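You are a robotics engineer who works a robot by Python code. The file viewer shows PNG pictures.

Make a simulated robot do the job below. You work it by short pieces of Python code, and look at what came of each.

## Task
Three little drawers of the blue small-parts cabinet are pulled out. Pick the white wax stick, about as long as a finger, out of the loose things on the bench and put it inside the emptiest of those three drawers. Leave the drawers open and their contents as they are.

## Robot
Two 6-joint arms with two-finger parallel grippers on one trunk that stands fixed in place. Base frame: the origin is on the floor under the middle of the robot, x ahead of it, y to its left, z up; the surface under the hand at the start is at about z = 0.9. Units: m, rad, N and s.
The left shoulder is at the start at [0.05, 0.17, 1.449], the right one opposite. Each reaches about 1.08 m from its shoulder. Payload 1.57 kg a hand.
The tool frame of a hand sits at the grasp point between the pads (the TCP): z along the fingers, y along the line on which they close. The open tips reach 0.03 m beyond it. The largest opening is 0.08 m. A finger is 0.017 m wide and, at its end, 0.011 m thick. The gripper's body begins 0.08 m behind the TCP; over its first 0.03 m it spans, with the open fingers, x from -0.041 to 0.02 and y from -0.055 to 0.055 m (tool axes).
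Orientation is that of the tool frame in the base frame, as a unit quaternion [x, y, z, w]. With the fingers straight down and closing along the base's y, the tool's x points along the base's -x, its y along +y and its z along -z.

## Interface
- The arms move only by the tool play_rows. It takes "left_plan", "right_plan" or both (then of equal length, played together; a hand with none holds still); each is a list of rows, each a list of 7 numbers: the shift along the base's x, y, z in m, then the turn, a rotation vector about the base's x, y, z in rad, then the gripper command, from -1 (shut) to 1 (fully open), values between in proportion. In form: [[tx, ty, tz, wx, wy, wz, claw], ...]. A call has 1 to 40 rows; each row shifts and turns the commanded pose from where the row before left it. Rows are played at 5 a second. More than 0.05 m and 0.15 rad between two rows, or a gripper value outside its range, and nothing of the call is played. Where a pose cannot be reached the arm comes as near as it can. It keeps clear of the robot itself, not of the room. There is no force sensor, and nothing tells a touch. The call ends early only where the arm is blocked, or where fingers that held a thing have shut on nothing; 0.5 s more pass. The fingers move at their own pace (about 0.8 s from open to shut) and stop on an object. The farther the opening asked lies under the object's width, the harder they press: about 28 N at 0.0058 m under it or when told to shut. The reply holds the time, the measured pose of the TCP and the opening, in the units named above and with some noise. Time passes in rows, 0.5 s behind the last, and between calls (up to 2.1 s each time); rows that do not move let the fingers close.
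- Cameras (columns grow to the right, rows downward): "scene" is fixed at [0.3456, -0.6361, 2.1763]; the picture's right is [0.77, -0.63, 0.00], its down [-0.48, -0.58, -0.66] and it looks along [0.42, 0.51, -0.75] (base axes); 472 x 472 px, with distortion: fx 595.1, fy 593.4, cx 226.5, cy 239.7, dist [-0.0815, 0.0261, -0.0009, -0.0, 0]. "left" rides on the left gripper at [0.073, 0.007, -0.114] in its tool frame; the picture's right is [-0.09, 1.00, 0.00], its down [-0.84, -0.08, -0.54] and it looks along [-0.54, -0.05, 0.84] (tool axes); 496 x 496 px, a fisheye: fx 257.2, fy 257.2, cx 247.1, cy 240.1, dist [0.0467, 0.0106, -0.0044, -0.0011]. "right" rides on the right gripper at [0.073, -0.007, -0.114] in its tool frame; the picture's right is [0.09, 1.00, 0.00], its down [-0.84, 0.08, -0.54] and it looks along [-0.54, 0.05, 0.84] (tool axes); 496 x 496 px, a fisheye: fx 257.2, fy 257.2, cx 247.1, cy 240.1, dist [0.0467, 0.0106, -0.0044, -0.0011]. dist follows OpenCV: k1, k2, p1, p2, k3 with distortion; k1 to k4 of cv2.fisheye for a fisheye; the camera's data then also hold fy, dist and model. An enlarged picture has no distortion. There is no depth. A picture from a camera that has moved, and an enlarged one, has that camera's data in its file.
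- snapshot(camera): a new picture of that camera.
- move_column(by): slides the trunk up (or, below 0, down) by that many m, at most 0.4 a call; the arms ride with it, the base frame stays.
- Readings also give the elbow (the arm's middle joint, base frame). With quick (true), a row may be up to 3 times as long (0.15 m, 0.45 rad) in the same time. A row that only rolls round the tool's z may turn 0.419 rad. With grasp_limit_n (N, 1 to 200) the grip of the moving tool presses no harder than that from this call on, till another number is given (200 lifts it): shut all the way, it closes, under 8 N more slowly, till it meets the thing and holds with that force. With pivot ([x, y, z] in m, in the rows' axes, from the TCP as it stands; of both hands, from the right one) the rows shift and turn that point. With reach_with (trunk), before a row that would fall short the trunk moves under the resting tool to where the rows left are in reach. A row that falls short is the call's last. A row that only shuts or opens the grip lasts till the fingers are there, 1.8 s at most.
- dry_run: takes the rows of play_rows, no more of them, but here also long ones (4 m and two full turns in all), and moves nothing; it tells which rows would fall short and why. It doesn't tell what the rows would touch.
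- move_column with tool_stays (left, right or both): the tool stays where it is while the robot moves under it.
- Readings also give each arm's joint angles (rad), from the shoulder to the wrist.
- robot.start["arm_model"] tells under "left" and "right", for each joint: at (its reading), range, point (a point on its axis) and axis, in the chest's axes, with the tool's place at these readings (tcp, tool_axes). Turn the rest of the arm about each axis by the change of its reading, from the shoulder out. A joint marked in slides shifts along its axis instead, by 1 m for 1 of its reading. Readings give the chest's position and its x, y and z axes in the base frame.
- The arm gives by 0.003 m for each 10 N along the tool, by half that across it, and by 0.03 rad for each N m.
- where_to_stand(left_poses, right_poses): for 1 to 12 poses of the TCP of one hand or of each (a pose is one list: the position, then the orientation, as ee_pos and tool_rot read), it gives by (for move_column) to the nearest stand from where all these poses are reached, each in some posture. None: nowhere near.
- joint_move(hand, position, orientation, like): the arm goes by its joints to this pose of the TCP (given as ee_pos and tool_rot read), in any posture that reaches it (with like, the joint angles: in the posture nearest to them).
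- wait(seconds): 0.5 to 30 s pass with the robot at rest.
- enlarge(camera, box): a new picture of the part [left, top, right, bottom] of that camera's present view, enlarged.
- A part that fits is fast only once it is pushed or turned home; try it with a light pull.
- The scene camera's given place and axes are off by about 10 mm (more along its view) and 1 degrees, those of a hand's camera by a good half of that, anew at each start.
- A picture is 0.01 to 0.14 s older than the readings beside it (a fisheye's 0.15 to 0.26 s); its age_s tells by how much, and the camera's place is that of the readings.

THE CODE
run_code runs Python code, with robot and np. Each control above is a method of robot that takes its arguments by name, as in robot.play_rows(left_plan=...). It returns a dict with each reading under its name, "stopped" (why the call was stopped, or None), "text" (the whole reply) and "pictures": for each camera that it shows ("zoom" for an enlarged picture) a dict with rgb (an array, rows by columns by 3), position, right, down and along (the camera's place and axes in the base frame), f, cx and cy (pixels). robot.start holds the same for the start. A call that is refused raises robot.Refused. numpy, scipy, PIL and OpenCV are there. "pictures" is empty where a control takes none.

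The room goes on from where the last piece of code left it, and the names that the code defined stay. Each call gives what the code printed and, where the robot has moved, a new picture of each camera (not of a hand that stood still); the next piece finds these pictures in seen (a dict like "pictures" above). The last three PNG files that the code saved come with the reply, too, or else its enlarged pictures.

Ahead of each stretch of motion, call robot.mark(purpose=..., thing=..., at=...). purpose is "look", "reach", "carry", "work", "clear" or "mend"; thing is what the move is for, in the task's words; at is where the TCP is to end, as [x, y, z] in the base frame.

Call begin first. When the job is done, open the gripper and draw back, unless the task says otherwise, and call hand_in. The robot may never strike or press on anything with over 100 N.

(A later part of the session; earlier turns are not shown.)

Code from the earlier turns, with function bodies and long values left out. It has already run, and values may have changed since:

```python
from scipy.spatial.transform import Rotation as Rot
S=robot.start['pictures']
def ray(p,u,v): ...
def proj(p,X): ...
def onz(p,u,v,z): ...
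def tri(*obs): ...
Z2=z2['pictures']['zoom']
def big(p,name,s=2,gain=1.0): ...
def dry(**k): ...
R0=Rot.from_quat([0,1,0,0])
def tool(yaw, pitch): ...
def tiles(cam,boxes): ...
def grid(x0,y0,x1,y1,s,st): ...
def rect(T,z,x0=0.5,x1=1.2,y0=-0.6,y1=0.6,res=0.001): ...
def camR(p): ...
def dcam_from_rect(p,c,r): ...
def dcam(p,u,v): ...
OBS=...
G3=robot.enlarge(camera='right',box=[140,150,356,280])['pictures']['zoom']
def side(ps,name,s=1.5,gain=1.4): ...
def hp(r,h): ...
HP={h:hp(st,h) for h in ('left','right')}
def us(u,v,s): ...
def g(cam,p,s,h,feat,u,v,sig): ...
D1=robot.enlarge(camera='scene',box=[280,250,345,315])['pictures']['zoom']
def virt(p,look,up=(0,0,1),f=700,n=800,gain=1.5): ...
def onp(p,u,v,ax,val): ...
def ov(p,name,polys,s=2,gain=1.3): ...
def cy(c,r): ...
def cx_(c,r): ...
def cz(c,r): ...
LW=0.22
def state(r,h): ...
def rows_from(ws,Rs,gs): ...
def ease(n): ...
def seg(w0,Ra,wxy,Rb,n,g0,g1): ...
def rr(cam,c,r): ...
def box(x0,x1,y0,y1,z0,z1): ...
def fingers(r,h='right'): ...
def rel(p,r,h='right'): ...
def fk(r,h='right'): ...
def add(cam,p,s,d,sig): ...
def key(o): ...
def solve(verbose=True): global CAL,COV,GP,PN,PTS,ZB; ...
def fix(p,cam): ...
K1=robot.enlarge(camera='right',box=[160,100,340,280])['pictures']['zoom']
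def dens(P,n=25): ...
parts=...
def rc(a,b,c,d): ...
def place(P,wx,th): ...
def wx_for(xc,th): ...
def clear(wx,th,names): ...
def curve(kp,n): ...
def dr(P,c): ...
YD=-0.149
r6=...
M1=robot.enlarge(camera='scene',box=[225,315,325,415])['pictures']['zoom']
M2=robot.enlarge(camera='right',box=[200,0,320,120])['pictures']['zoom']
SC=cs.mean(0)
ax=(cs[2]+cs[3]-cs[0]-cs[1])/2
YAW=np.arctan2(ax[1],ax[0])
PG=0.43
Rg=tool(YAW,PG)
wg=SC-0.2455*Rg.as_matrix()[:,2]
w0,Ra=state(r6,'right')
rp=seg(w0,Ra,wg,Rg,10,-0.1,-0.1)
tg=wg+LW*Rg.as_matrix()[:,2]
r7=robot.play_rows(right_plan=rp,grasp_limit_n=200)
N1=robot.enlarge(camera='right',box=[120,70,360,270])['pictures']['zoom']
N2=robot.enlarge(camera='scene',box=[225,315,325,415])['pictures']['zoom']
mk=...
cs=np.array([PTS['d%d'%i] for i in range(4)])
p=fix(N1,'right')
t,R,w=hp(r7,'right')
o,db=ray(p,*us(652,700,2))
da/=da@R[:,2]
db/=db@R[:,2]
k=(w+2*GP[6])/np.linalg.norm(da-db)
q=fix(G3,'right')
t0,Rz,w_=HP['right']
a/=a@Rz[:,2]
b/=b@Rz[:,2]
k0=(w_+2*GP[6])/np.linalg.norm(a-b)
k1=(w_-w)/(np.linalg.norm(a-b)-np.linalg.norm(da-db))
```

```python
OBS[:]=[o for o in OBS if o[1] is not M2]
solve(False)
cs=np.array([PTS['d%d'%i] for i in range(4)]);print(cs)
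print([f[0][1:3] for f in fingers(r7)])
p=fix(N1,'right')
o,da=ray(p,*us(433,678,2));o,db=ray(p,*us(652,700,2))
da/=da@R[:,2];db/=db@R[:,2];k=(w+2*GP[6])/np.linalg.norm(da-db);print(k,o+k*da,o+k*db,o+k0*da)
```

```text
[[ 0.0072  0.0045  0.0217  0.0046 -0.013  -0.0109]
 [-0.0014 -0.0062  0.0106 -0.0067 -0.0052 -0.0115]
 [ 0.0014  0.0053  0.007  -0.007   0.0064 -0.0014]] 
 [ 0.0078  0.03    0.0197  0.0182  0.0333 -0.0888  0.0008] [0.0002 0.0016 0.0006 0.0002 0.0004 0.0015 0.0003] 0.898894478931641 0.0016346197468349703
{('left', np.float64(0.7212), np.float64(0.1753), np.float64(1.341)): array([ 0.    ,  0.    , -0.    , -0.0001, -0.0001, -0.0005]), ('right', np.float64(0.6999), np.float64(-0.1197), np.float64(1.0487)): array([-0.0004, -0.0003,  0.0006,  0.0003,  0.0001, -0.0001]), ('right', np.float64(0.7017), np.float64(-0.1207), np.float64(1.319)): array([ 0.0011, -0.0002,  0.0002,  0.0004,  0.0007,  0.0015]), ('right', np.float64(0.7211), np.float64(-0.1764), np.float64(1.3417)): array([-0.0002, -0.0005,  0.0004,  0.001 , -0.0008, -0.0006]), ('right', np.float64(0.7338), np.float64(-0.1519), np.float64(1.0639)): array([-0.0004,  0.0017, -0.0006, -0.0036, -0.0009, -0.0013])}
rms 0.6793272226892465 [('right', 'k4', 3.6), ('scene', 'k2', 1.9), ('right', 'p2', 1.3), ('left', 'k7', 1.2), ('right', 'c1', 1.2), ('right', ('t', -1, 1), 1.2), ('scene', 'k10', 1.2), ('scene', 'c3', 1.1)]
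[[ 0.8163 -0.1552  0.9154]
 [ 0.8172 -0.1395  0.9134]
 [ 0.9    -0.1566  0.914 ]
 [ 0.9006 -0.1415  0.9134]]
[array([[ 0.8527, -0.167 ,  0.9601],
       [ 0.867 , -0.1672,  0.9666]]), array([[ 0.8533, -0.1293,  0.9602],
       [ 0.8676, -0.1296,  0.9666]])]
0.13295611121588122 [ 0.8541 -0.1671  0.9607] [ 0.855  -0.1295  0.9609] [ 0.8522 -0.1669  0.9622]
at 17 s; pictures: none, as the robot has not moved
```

```python
r8=robot.move_column(by=-0.0603);print(r8['text'])
r9=robot.play_rows(right_plan=[[0,0,0,0,0,0,-1]]);print(r9['text'])
K3=robot.enlarge(camera='right',box=[160,100,340,280])['pictures']['zoom']
side([K1,K3],'a.png',1.6,1.6)
```

```text
t: 18.5
left_ee_pos: [0.7961, 0.1708, 1.0889]
left_tool_rot: [0.0, 0.771, 0.001, 0.637]
left_gripper_width: 0.0797
left_joint angles: [0.0, 0.0, 0.037, 0.091, 0.01, -0.19, -0.012]
left_elbow: [0.4762, 0.171, 1.1303]
right_ee_pos: [0.8475, -0.1467, 0.9312]
right_tool_rot: [0.009, 0.976, -0.002, 0.215]
right_gripper_width: 0.0358
right_joint angles: [-0.033, 0.0, 0.133, 0.173, -0.024, -1.138, 0.058]
right_elbow: [0.6546, -0.1526, 1.1339]
trunk travel left (down, up): [-0.637, 0.333]
chest position: [0.0015, 0.0007, 1.1313]
chest axes: [[1.0, 0.0, -0.0011], [0.0, 1.0, -0.0001], [0.0011, 0.0001, 1.0]]
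t: 19.2
left_ee_pos: [0.7959, 0.1709, 1.0889]
left_tool_rot: [0.0, 0.771, 0.001, 0.637]
left_gripper_width: 0.0797
left_joint angles: [0.0, 0.0, 0.037, 0.091, 0.01, -0.192, -0.012]
left_elbow: [0.4762, 0.171, 1.1303]
right_ee_pos: [0.8476, -0.1474, 0.9317]
right_tool_rot: [0.009, 0.977, -0.002, 0.214]
right_gripper_width: 0.015
right_joint angles: [-0.035, 0.0, 0.133, 0.173, -0.024, -1.14, 0.059]
right_elbow: [0.6541, -0.1484, 1.1313]
right joints allow a turn about the tool's z of: [2.967, -2.967]
trunk travel left (down, up): [-0.637, 0.333]
chest position: [0.0013, 0.0008, 1.1312]
chest axes: [[1.0, 0.0, -0.0009], [0.0, 1.0, -0.0002], [0.0009, 0.0002, 1.0]]
at 19 s; pictures: scene, right, left, a.png
```

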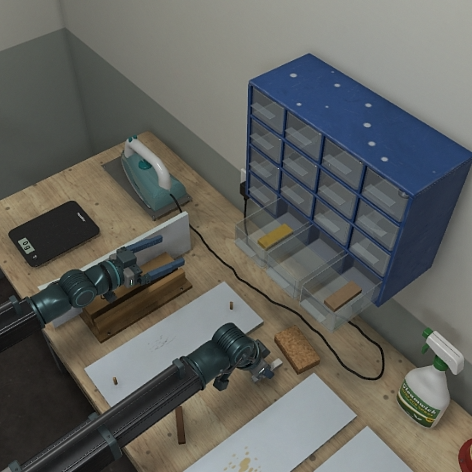

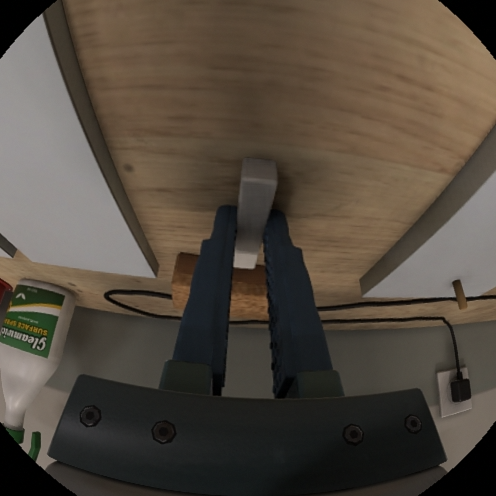

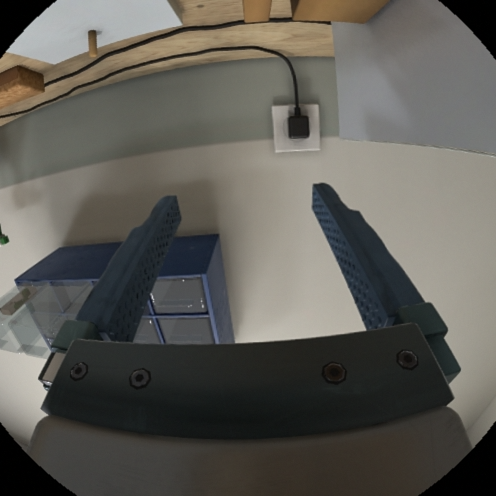

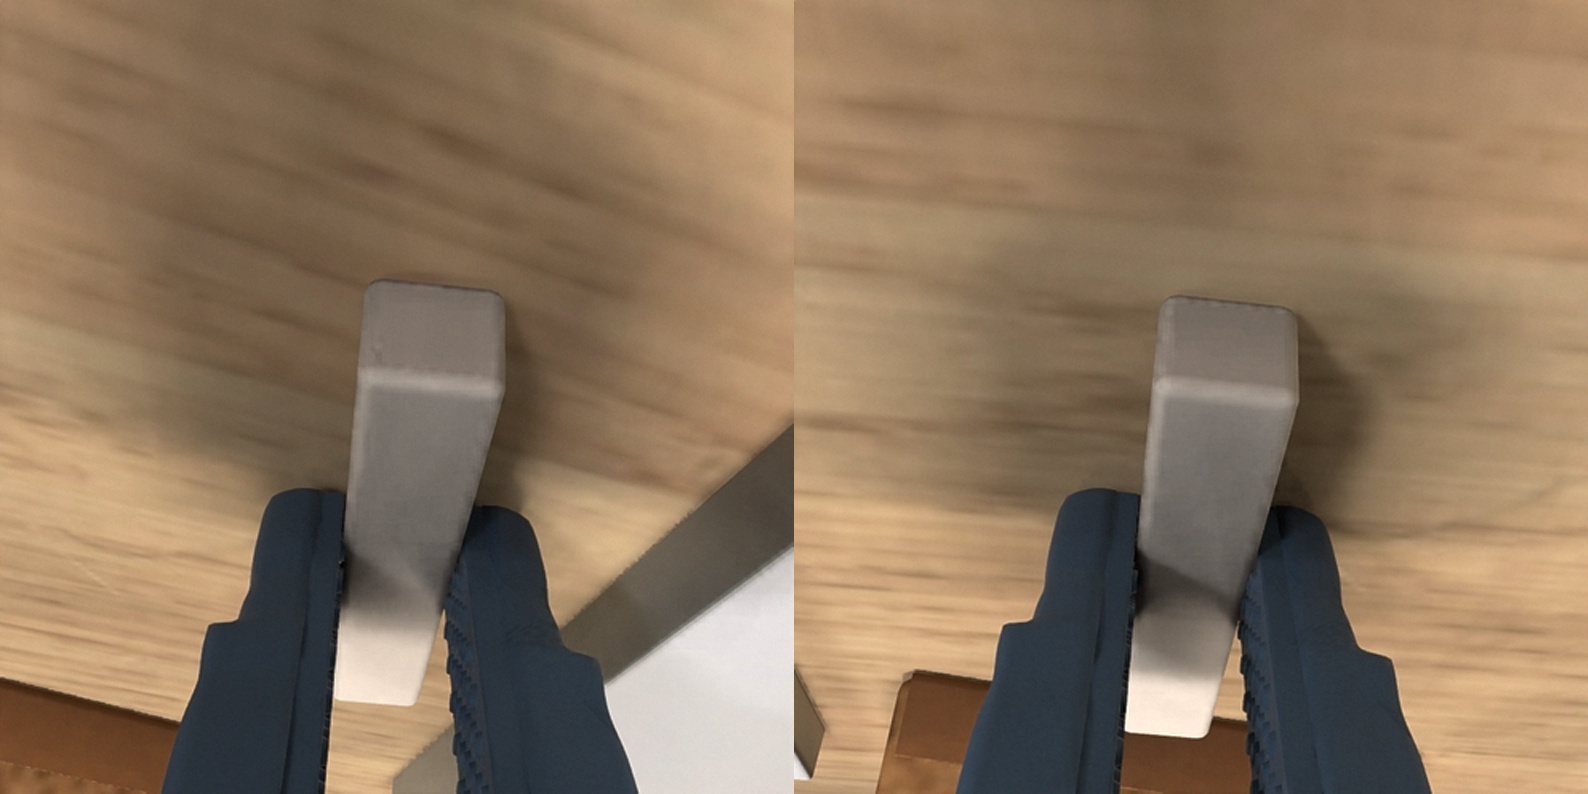

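```python
tG,RG,_=hp(r9,'right');tG[2]=0.931
stick=np.vstack([cs*[1,1,0]+[0,0,0.9145],cs*[1,1,0]+[0,0,0.8995]]);stick_t=(stick-tG)@RG;sc_t=stick_t.mean(0);sc_t[1]=0
parts['stick']=stick_t[[0,2,6,4]][:,[0,2]]
WZ=tG[2]-LW*RG[2,2]+0.332
tf=np.array([wx_for(0.938,0.43),YD,WZ])+LW*tool(0,0.43).as_matrix()[:,2]
robot.mark(purpose='carry',thing='white wax stick',at=[float(v) for v in tf])
w0,Ra=state(r9,'right');c0=tG+RG@sc_t;Rb=tool(0,1.08);rv=(Rb*Ra.inv()).as_rotvec()
s=ease(11);Rs=[Rot.from_rotvec(rv*k)*Ra for k in s];ws=[]
for k,R in zip(s,Rs):
    c=c0[:2]+(np.array([0.79,YD])-c0[:2])*k**1.4
    ws.append(np.r_[c-R.apply(sc_t+[0,0,LW])[:2],w0[2]])
rp=rows_from(ws,Rs,[-1]*12)
d=robot.dry_run(right_plan=rp);print(d['text'])
if 'every row' in d['text']:
    r10=robot.play_rows(right_plan=rp);print(r10['text'])
    t,R,w=hp(r10,'right');print(t+stick_t@R.T)
    K4=robot.enlarge(camera='right',box=[160,100,340,280])['pictures']['zoom']
    K5=robot.enlarge(camera='scene',box=[200,320,280,400])['pictures']['zoom']
    side([K3,K4],'a.png',1.6,1.6);ov(fix(K5,'scene'),'b.png',[((t+stick_t@R.T)[[0,1,3,2,0,4,6,2]],(255,0,0))])
```

```text
every row is in reach
t: 22.2
left_ee_pos: [0.7962, 0.1707, 1.0887]
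left_tool_rot: [0.001, 0.771, 0.0, 0.637]
left_gripper_width: 0.0797
left_joint angles: [0.0, 0.0, 0.037, 0.091, 0.01, -0.192, -0.012]
left_elbow: [0.4762, 0.171, 1.1303]
right_ee_pos: [0.7686, -0.1495, 1.0271]
right_tool_rot: [0.001, 0.858, 0.0, 0.513]
right_gripper_width: 0.015
right_joint angles: [-0.04, 0.0, 0.042, 0.08, -0.075, -0.492, 0.087]
right_elbow: [0.4729, -0.1536, 1.1341]
right joints allow a turn about the tool's z of: [2.793, -2.967]
trunk travel left (down, up): [-0.637, 0.333]
chest position: [0.0016, 0.0006, 1.1312]
chest axes: [[1.0, 0.0, -0.0012], [0.0, 1.0, 0.0], [0.0012, 0.0, 1.0]]
[[ 0.7536 -0.1578  0.9951]
 [ 0.7542 -0.1421  0.9955]
 [ 0.8205 -0.1579  1.0456]
 [ 0.8208 -0.1427  1.0458]
 [ 0.7627 -0.1579  0.9832]
 [ 0.7632 -0.1421  0.9836]
 [ 0.8295 -0.1579  1.0336]
 [ 0.8298 -0.1427  1.0338]]
at 22 s; pictures: scene, right, a.png, b.png
```

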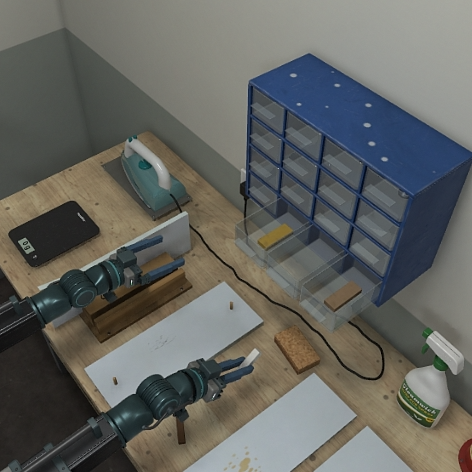

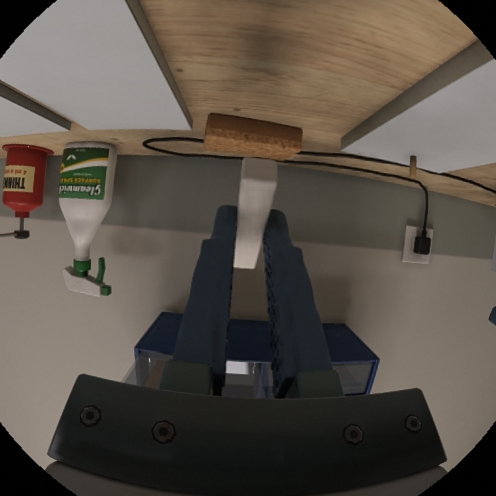

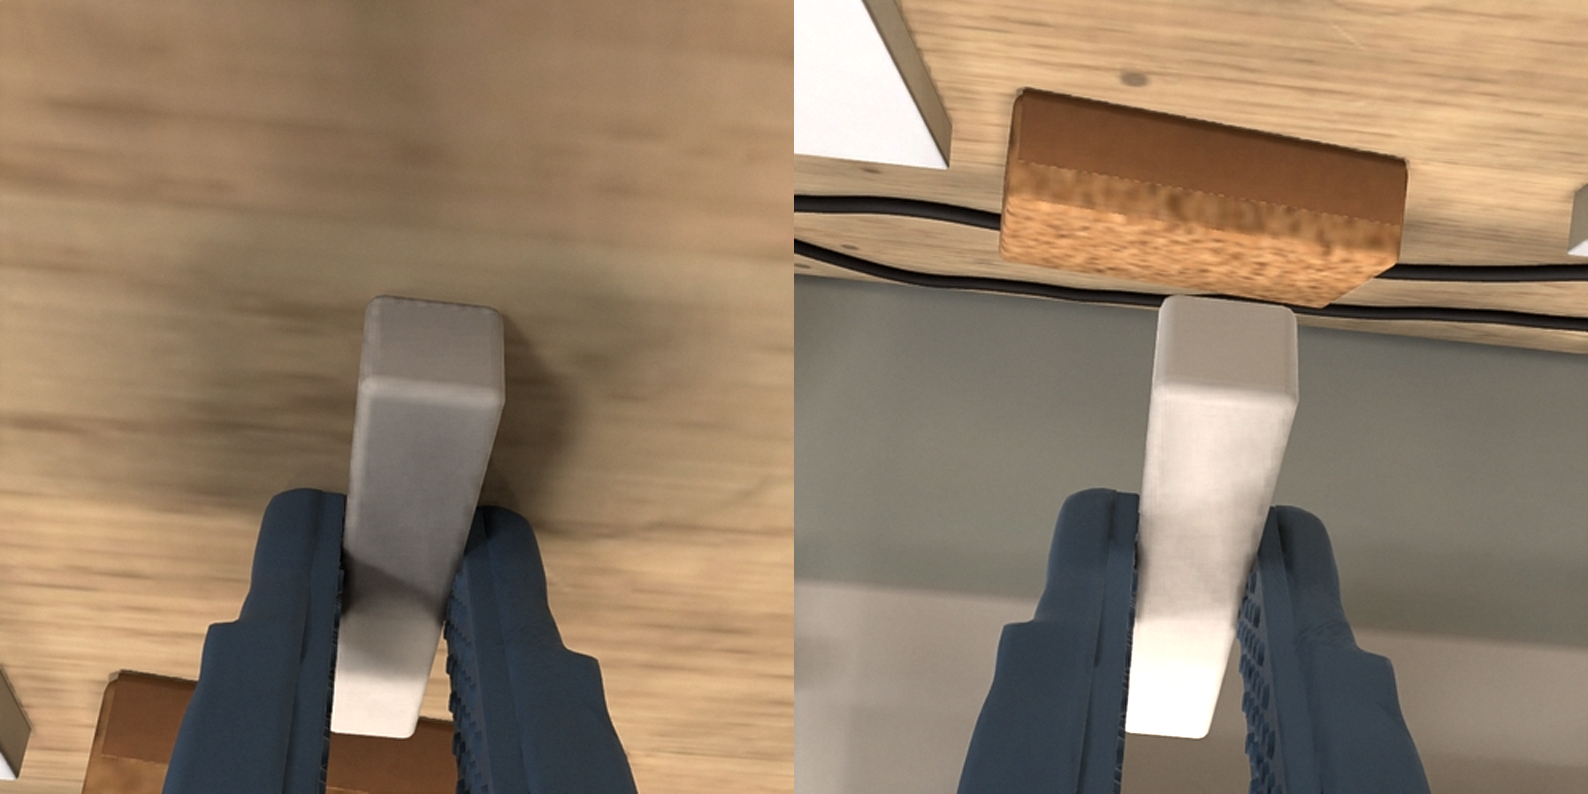

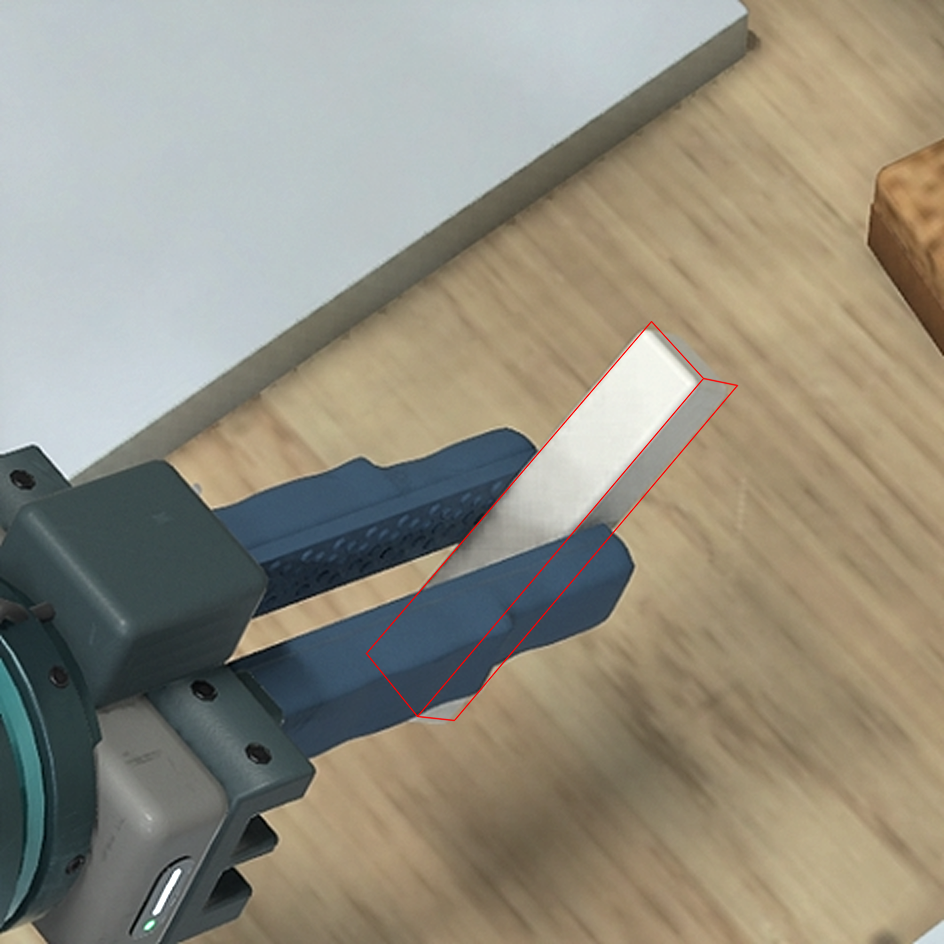

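```python
r11=robot.move_column(by=0.332);print(r11['text'])
K6=robot.enlarge(camera='right',box=[160,100,340,280])['pictures']['zoom']
K7=robot.enlarge(camera='right',box=[160,30,340,210])['pictures']['zoom']
K8=robot.enlarge(camera='scene',box=[225,195,365,335])['pictures']['zoom']
t,R,w=hp(r11,'right')
DB=[(b,(255,0,0)) for b in box(0.868,0.99,-0.193,-0.105,1.228,1.290)]
side([K4,K6],'a.png',1.6,1.6);ov(fix(K7,'right'),'b.png',DB,gain=1.8);ov(fix(K8,'scene'),'c.png',DB+[((t+stick_t@R.T)[[0,1,3,2,0,4,6,2]],(0,255,0))])
```

```text
t: 26.4
left_ee_pos: [0.7961, 0.1703, 1.42]
left_tool_rot: [0.001, 0.771, 0.0, 0.637]
left_gripper_width: 0.0797
left_joint angles: [0.0, 0.0, 0.037, 0.091, 0.01, -0.19, -0.012]
left_elbow: [0.4764, 0.1721, 1.4617]
right_ee_pos: [0.7681, -0.1489, 1.3572]
right_tool_rot: [0.001, 0.858, 0.0, 0.513]
right_gripper_width: 0.015
right_joint angles: [-0.038, 0.0, 0.042, 0.08, -0.075, -0.492, 0.086]
right_elbow: [0.4736, -0.1537, 1.4627]
trunk travel left (down, up): [-0.969, 0.001]
chest position: [0.0025, -0.0004, 1.462]
chest axes: [[1.0, 0.0, -0.0013], [0.0, 1.0, 0.0], [0.0013, 0.0, 1.0]]
at 26 s; pictures: scene, right, left, a.png, b.png, c.png
```

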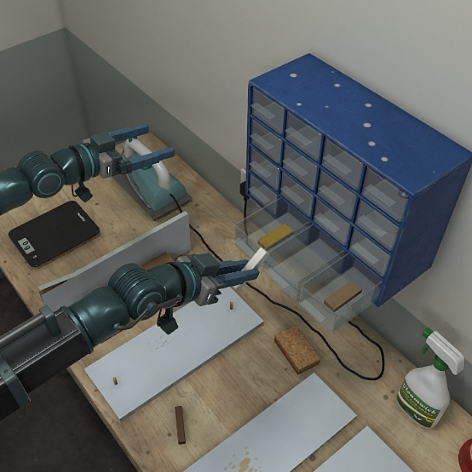

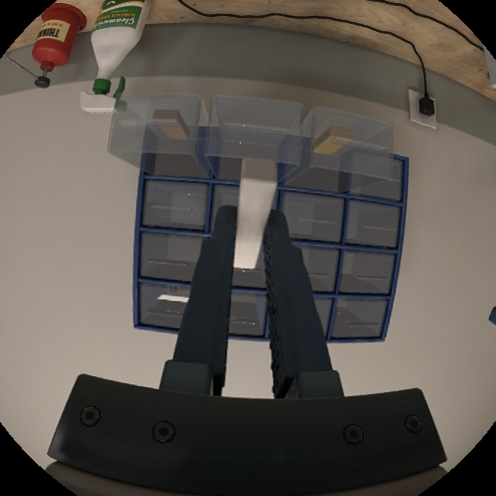

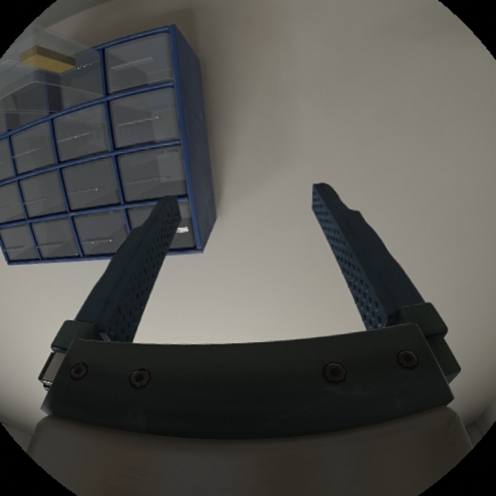

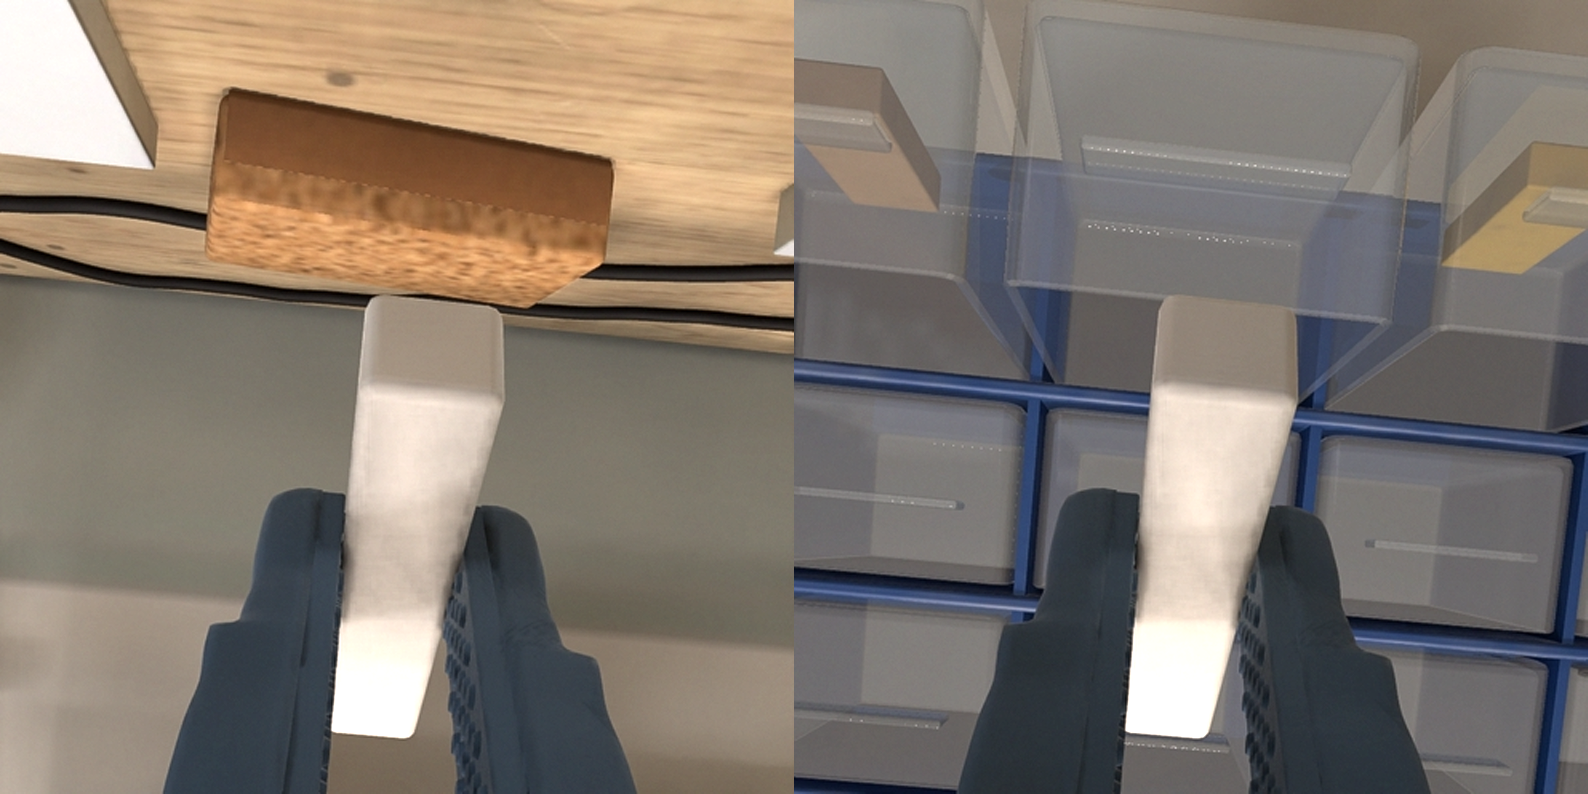

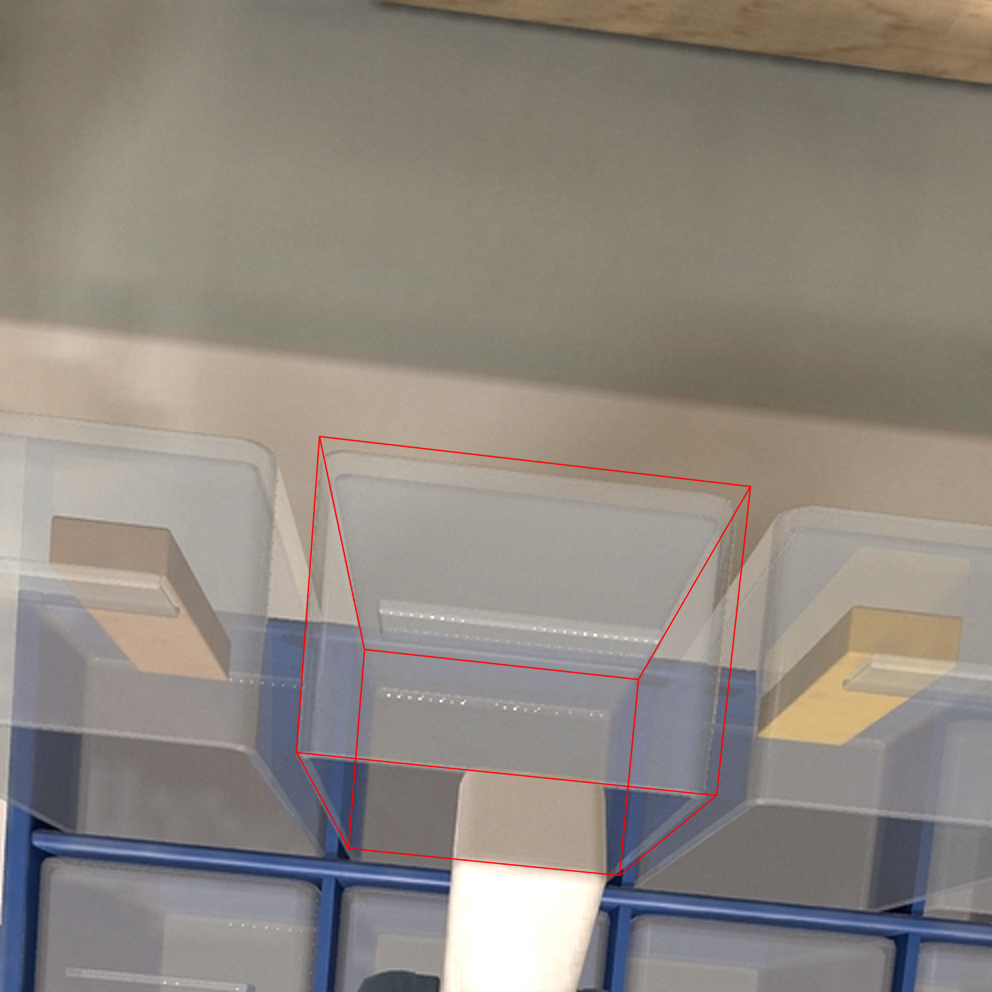

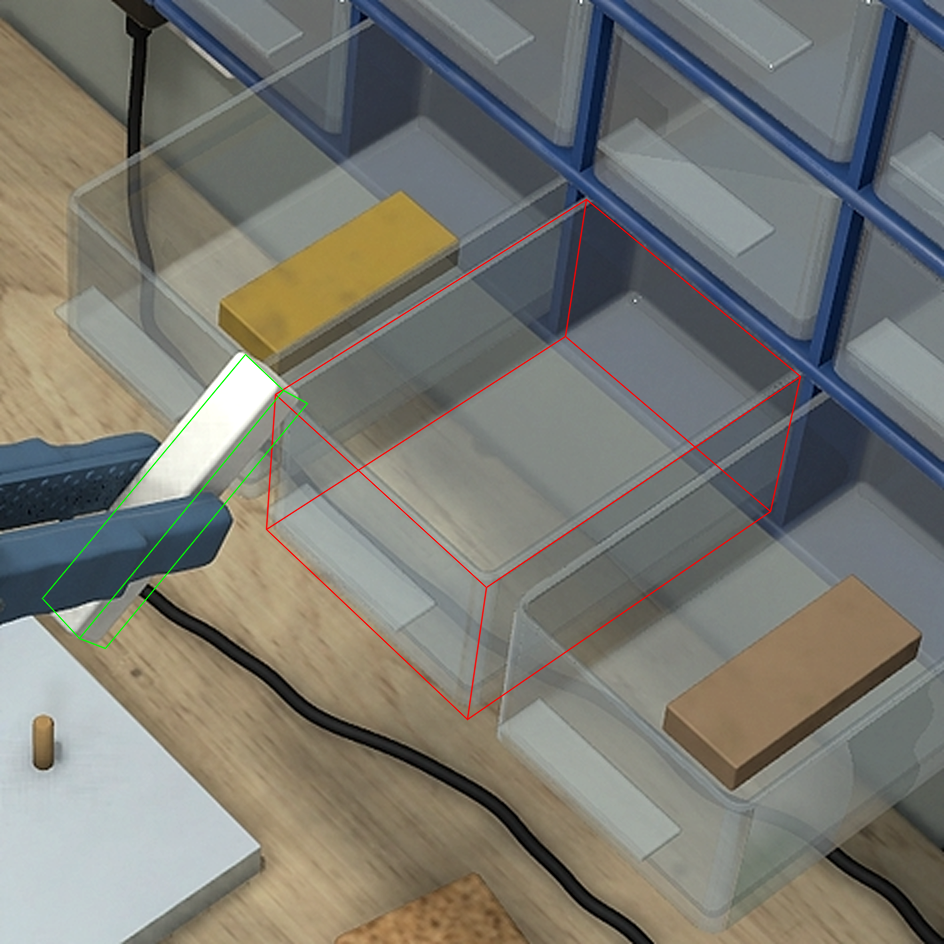

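```python
fK6,fK7,fK8,fD1=fix(K6,'right'),fix(K7,'right'),fix(K8,'scene'),fix(D1,'scene')
print(rel(K7,r11))
print('upper handle tip (left col)',tri((fK8,*us(498,63,2)),(fK6,*us(1374-794,545,1.6))))
print('brown block bottom front -y',tri((fK8,*us(734,789,2)),(fK7,*us(54,516,2))),'top',tri((fK8,*us(736,766,2)),(fK7,*us(50,563,2))))
print('yellow bottom front +y',tri((fK8,*us(219,324,2)),(fK7,*us(962,617,2))))
print('rim',tri((fD1,*us(960-755,355,1.6)),(fK7,*us(303,755,2))))
w0,Ra=state(r11,'right');print(w0,WZ,Ra.as_rotvec(),(Ra*R0.inv()).as_rotvec())
WZ=1.4622
kp=np.array([[0.79,1.078],[0.86,1.078],[0.902,1.06],[0.919,0.98],[0.925,0.85],[0.929,0.68],[0.938,0.445]])
path=curve(kp,22)
for xc,th in path:
    wx=wx_for(xc,th);print(round(xc,3),round(th,3),round(wx,3),clear(wx,th,parts))
print(place(parts['stick'],wx,th),place(parts['finger'],wx,th))
ws=[np.array([wx_for(xc,th),w0[1],w0[2]]) for xc,th in path];Rs=[tool(0,th) for xc,th in path]
rp=rows_from(ws,Rs,[-1]*len(ws));print(robot.dry_run(right_plan=rp)['text'])
```

```text
(array([ 0.0727, -0.0083, -0.114 ]), array([-0.5421,  0.0506,  0.8387]))
upper handle tip (left col) (array([ 0.9718, -0.0807,  1.3388]), [0.0008393461059875979, 0.0008393461059875112])
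brown block bottom front -y (array([ 0.9074, -0.2593,  1.2328]), [0.00033126410184336654, 0.0003312641018432908]) top (array([ 0.9064, -0.2591,  1.2441]), [0.0006085295722138691, 0.0006085295722138471])
yellow bottom front +y (array([ 0.9063, -0.0394,  1.2333]), [0.0010412866802152968, 0.0010412866802154569])
rim (array([ 0.8704, -0.1913,  1.2903]), [0.0006354533526027309, 0.0006354533526026827])
[ 0.5743 -0.1487  1.4613] 1.4628562589338372 [0.0024 2.0638 0.    ] [ 0.     -1.0778 -0.0021]
0.79 1.078 0.573 (0.0838, 'stick', 'front')
0.796 1.078 0.579 (0.0802, 'stick', 'front')
0.804 1.078 0.587 (0.0752, 'stick', 'front')
0.815 1.078 0.598 (0.069, 'stick', 'front')
0.827 1.078 0.61 (0.0618, 'stick', 'front')
0.84 1.078 0.623 (0.0536, 'stick', 'front')
0.855 1.078 0.638 (0.0447, 'stick', 'front')
0.871 1.077 0.655 (0.0345, 'stick', 'front')
0.889 1.07 0.673 (0.024, 'stick', 'front')
0.904 1.056 0.69 (0.0205, 'stick', 'front')
0.916 1.007 0.708 (0.0176, 'stick', 'front')
0.921 0.949 0.721 (0.0122, 'stick', 'h2')
0.924 0.888 0.733 (0.0126, 'stick', 'front')
0.926 0.828 0.744 (0.0129, 'stick', 'front')
0.927 0.769 0.756 (0.0138, 'stick', 'front')
0.928 0.713 0.767 (0.0146, 'stick', 'front')
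0.93 0.66 0.779 (0.0159, 'stick', 'front')
0.931 0.61 0.79 (0.0175, 'stick', 'front')
0.933 0.566 0.801 (0.0191, 'stick', 'front')
0.934 0.526 0.811 (0.0208, 'stick', 'front')
0.936 0.492 0.82 (0.0224, 'stick', 'front')
0.937 0.465 0.827 (0.0238, 'stick', 'front')
0.938 0.445 0.832 (0.0248, 'stick', 'front')
[[0.8958 1.2467]
 [0.9795 1.2478]
 [0.9797 1.2329]
 [0.896  1.2317]] [[0.932  1.2329]
 [0.9473 1.2402]
 [0.904  1.3414]
 [0.8806 1.3302]]
every row is in reach
at 26 s; pictures: scene
```

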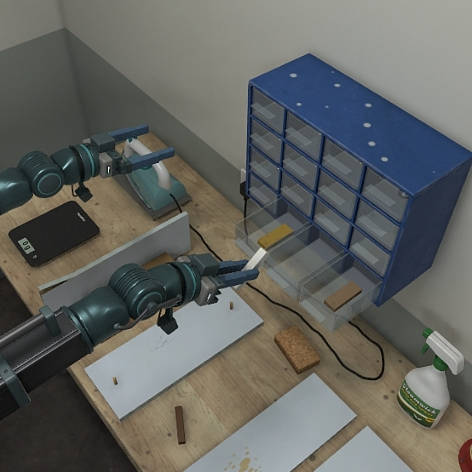

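```python
kp[-1]=[0.938,0.46]
path=curve(kp,22)
ws=[np.array([wx_for(xc,th),w0[1],w0[2]]) for xc,th in path];Rs=[tool(0,th) for xc,th in path]
rp=rows_from(ws,Rs,[-1]*len(ws))
d=robot.dry_run(right_plan=rp);print(d['text'])
if 'every row' in d['text']:
    r12=robot.play_rows(right_plan=rp);print(r12['text'])
    t,R,w=hp(r12,'right');print(t+stick_t@R.T)
    L1=robot.enlarge(camera='right',box=[160,100,340,280])['pictures']['zoom']
    L2=robot.enlarge(camera='scene',box=[225,195,365,335])['pictures']['zoom']
    side([K6,L1],'a.png',1.6,1.6);ov(fix(L2,'scene'),'c.png',DB)
```

```text
every row is in reach
t: 31.5
left_ee_pos: [0.7958, 0.1703, 1.4205]
left_tool_rot: [0.001, 0.772, 0.0, 0.636]
left_gripper_width: 0.0797
left_joint angles: [0.0, 0.0, 0.037, 0.091, 0.01, -0.192, -0.012]
left_elbow: [0.4778, 0.1682, 1.4635]
right_ee_pos: [0.9263, -0.1501, 1.266]
right_tool_rot: [0.002, 0.974, -0.001, 0.227]
right_gripper_width: 0.015
right_joint angles: [-0.026, 0.0, 0.171, 0.208, -0.016, -1.114, 0.035]
right_elbow: [0.7276, -0.1509, 1.4637]
right joints allow a turn about the tool's z of: [2.967, -2.967]
trunk travel left (down, up): [-0.969, 0.001]
chest position: [0.0025, -0.0008, 1.4651]
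chest axes: [[1.0, 0.0, -0.0016], [0.0, 1.0, 0.0], [0.0016, 0.0, 1.0]]
[[ 0.8955 -0.1584  1.2487]
 [ 0.8962 -0.1426  1.2487]
 [ 0.9793 -0.1586  1.2509]
 [ 0.9796 -0.1434  1.2509]
 [ 0.8959 -0.1584  1.2337]
 [ 0.8966 -0.1427  1.2337]
 [ 0.9797 -0.1586  1.2359]
 [ 0.98   -0.1434  1.2359]]
at 32 s; pictures: scene, right, a.png, c.png
```

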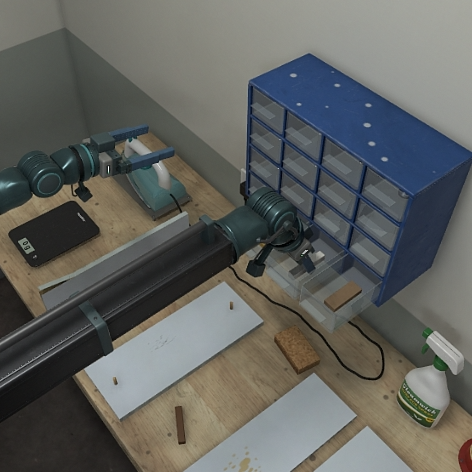

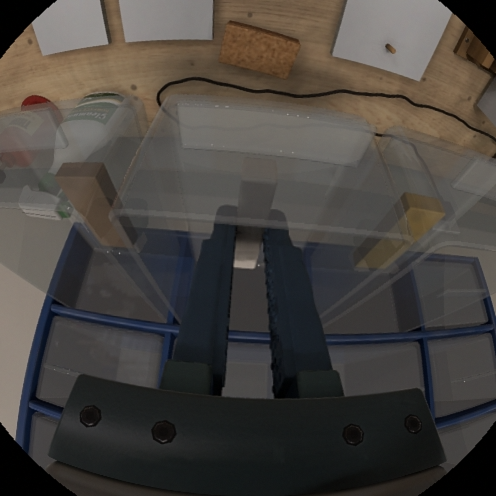

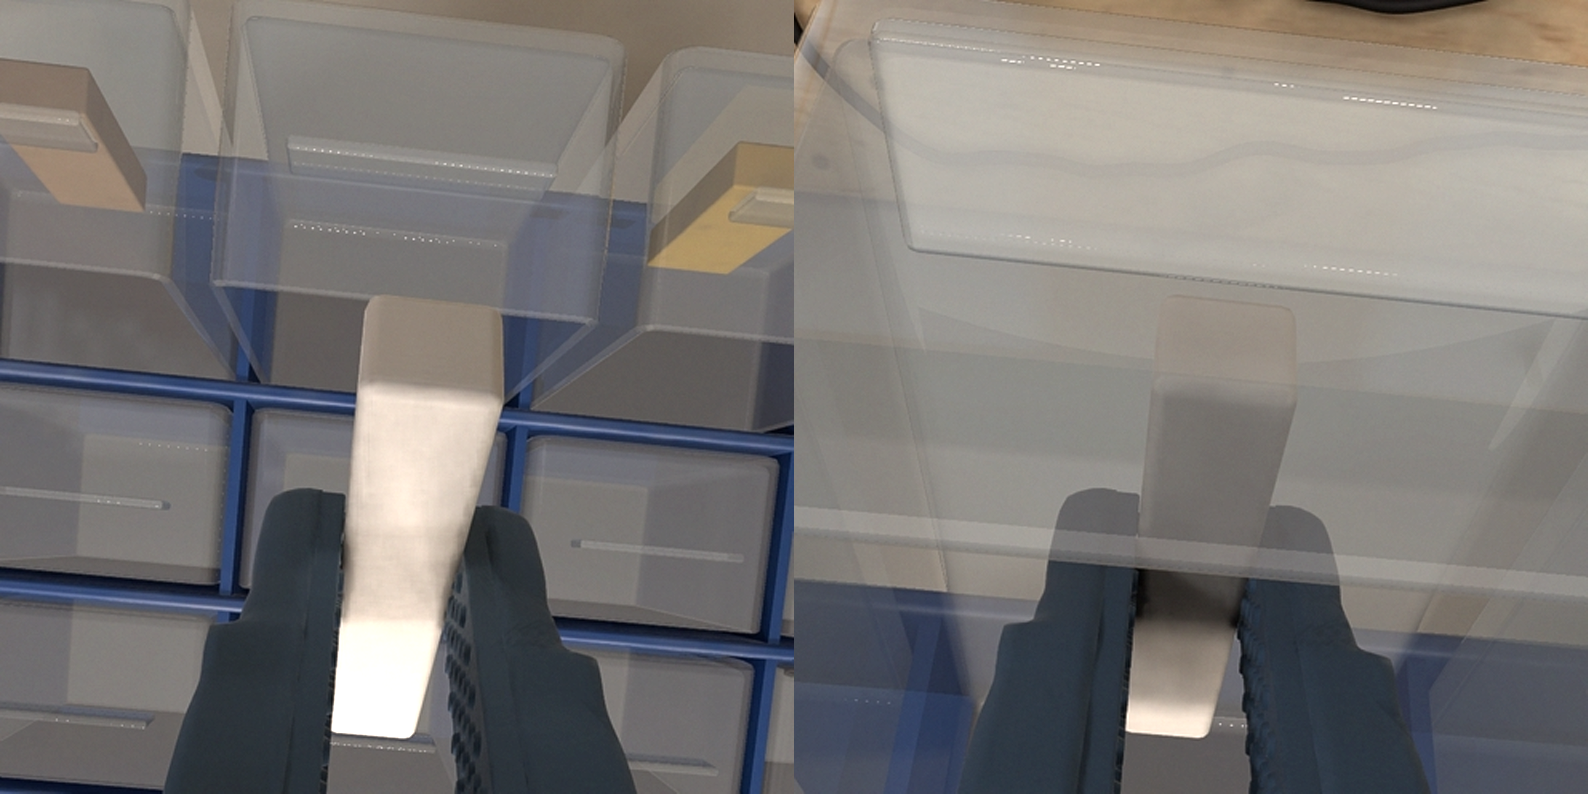

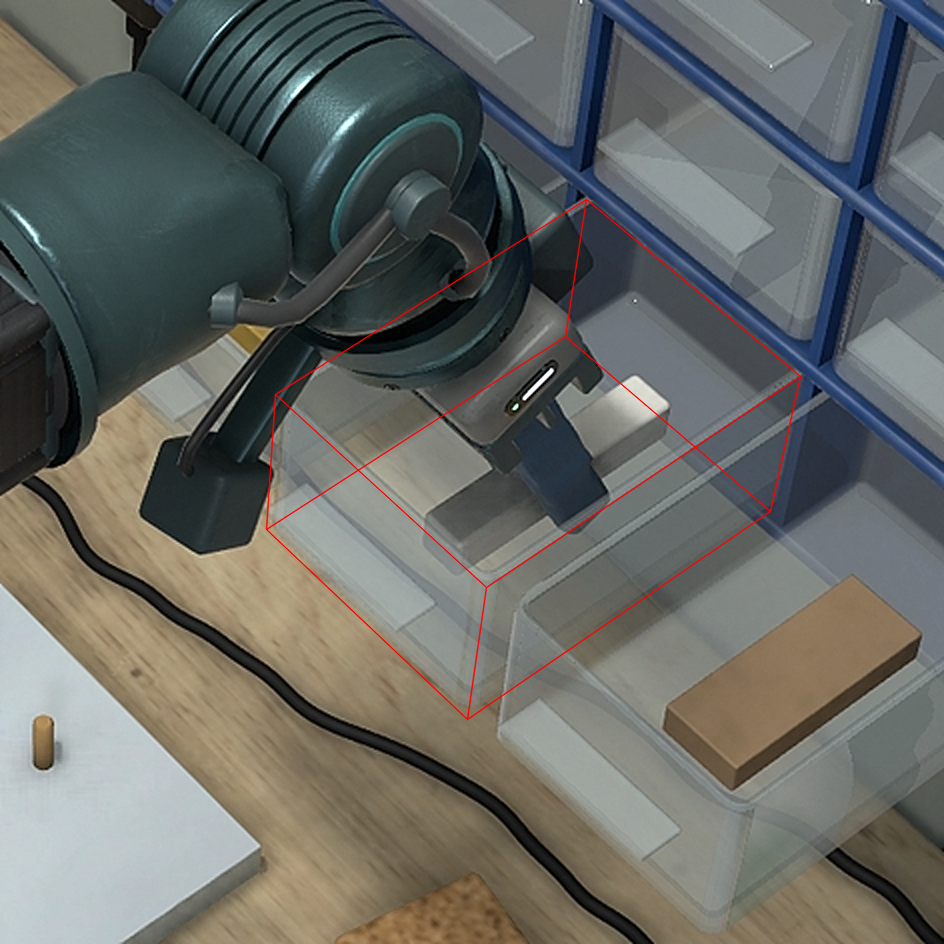

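```python
w0,Ra=state(r12,'right')
kq=np.array([[0.938,0.46],[0.935,0.70],[0.925,0.90],[0.89,1.02],[0.84,1.05],[0.77,1.05]])
path=curve(kq,15)
print([clear(wx_for(*q),q[1],['finger','body','cam'])[0] for q in path])
ws=[np.array([wx_for(xc,th),w0[1],w0[2]]) for xc,th in path];Rs=[tool(0,th) for xc,th in path]
gs=[-0.25 if xc>0.88 else min(1,-0.25+1.25*(0.88-xc)/0.09) for xc,th in path]
rp=rows_from(ws,Rs,gs)
d=robot.dry_run(right_plan=rp);print(d['text'])
if 'every row' in d['text']:
    robot.mark(purpose='clear',thing='white wax stick',at=[float(v) for v in ws[-1]+LW*Rs[-1].as_matrix()[:,2]])
    r13=robot.play_rows(right_plan=[[0,0,0,0,0,0,-0.25]]);print(r13['right_gripper_width'],r13['stopped'])
    if r13['right_gripper_width']>0.025:
        r14=robot.play_rows(right_plan=rp);print(r14['text'])
        L3=robot.enlarge(camera='scene',box=[225,195,365,335])['pictures']['zoom']
        L4=robot.snapshot(camera='scene')['pictures']['scene']
        side([K8,L3],'a.png',1.6,1.3);side([S['scene'],L4],'b.png',1.6,1.2)
```

```text
[0.0269, 0.0263, 0.0256, 0.0256, 0.0268, 0.0298, 0.0345, 0.0395, 0.0406, 0.0372, 0.0413, 0.0541, 0.0699, 0.0853, 0.0976, 0.1053]
every row is in reach
0.0299 None
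t: 35.8
left_ee_pos: [0.7961, 0.1703, 1.4203]
left_tool_rot: [0.001, 0.771, 0.0, 0.637]
left_gripper_width: 0.0797
left_joint angles: [0.0, 0.0, 0.037, 0.091, 0.01, -0.19, -0.012]
left_elbow: [0.4793, 0.1716, 1.4615]
right_ee_pos: [0.7488, -0.1499, 1.353]
right_tool_rot: [0.002, 0.865, 0.002, 0.502]
right_gripper_width: 0.0776
right_joint angles: [-0.04, 0.0, 0.037, 0.07, -0.072, -0.522, 0.087]
right_elbow: [0.4562, -0.1515, 1.4641]
right joints allow a turn about the tool's z of: [2.793, -2.967]
trunk travel left (down, up): [-0.969, 0.001]
chest position: [0.0023, -0.0002, 1.4634]
chest axes: [[1.0, 0.0, -0.0012], [0.0, 1.0, 0.0], [0.0012, 0.0, 1.0]]
at 36 s; pictures: scene, right, a.png, b.png
```

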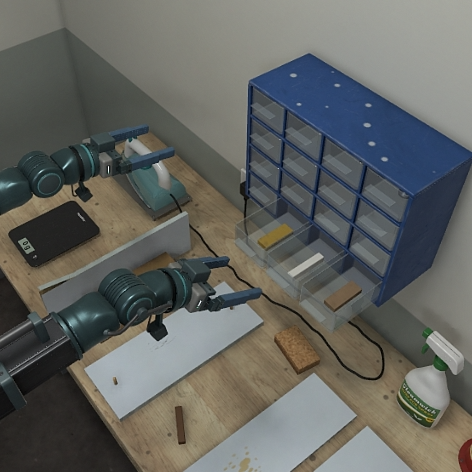

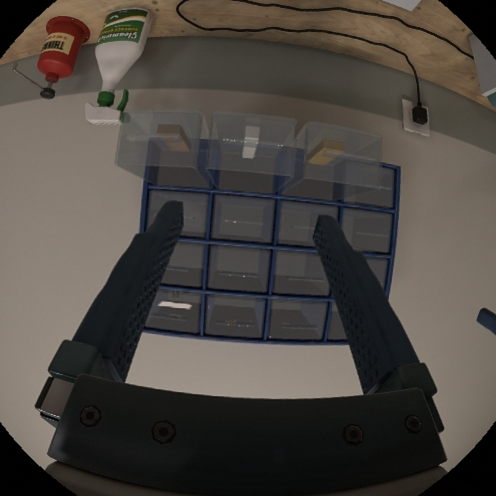

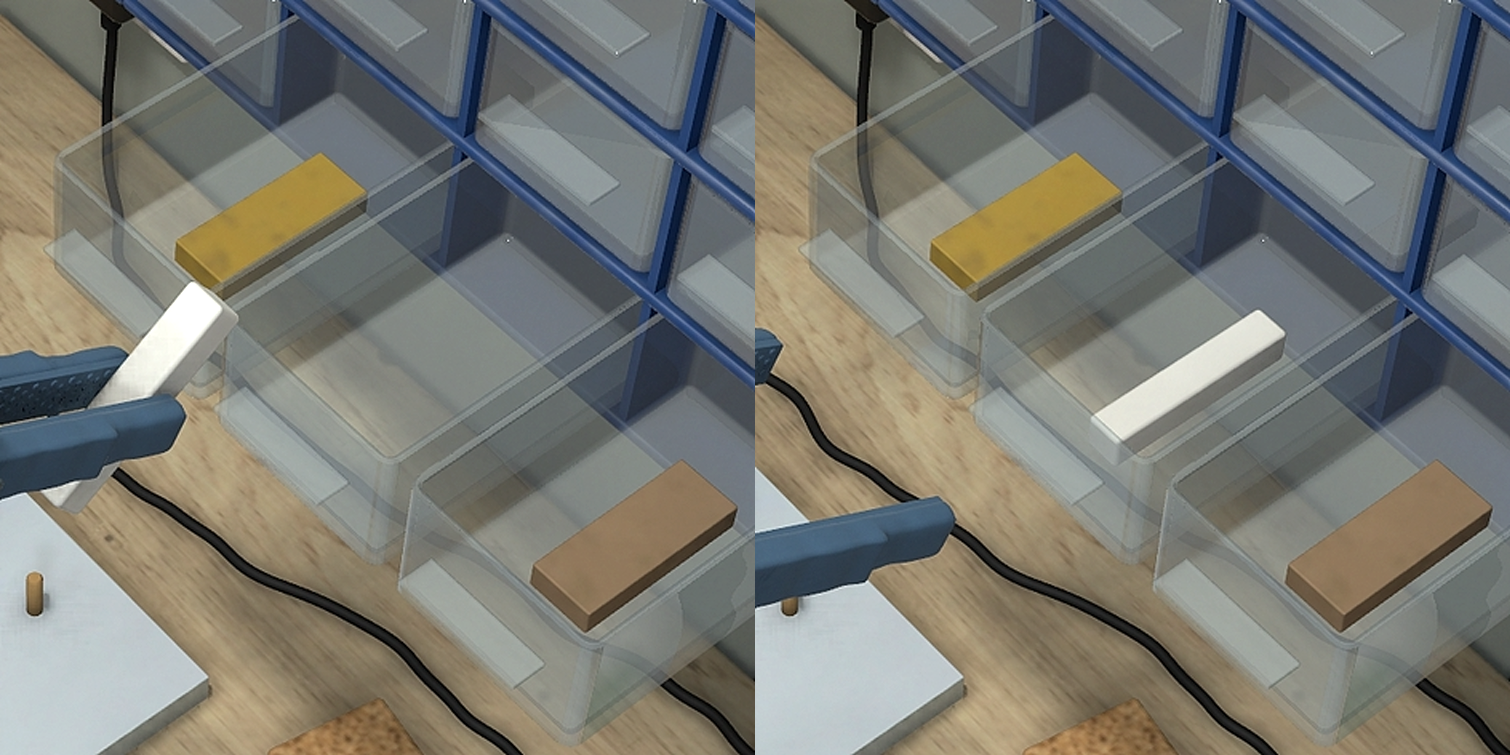

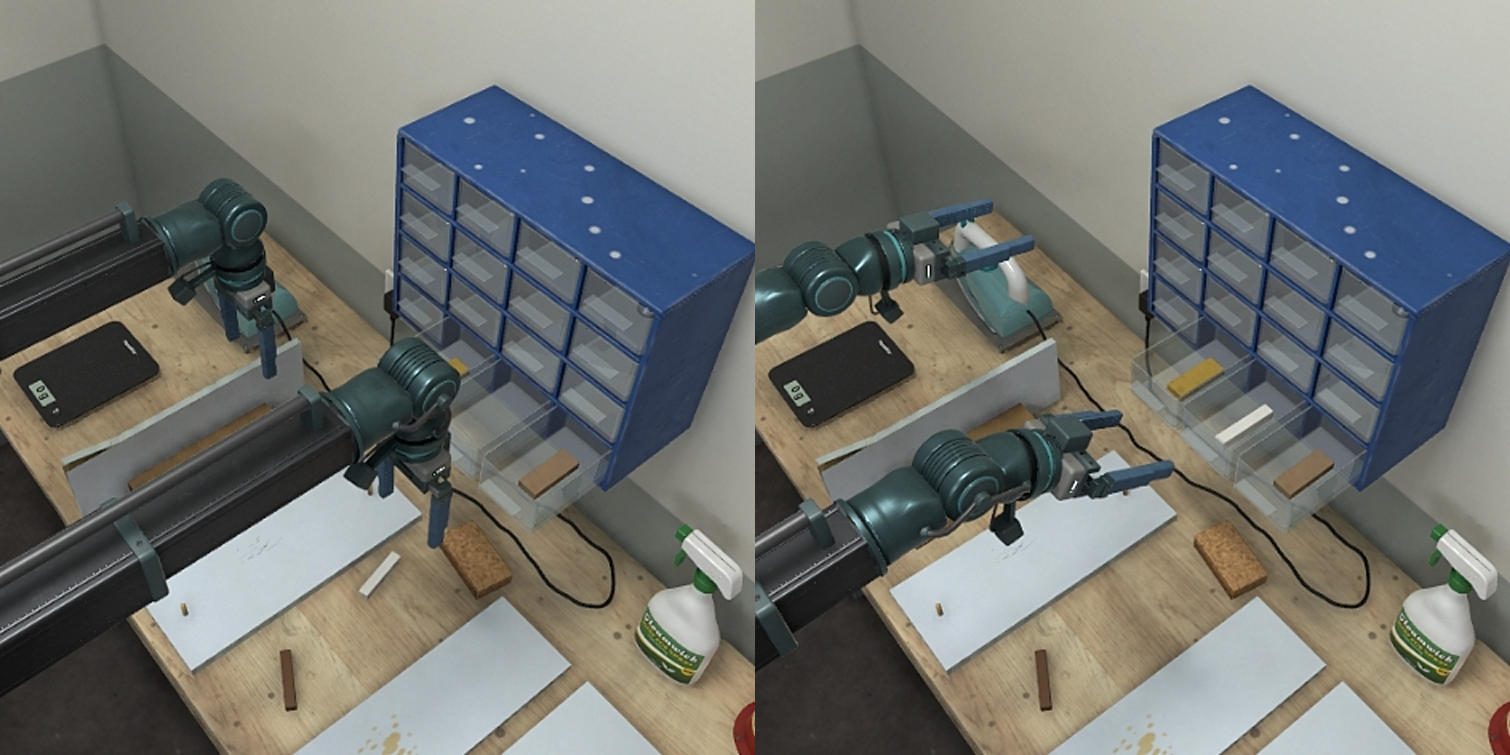

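Request:
hand_in()

```text
Handed in.
```

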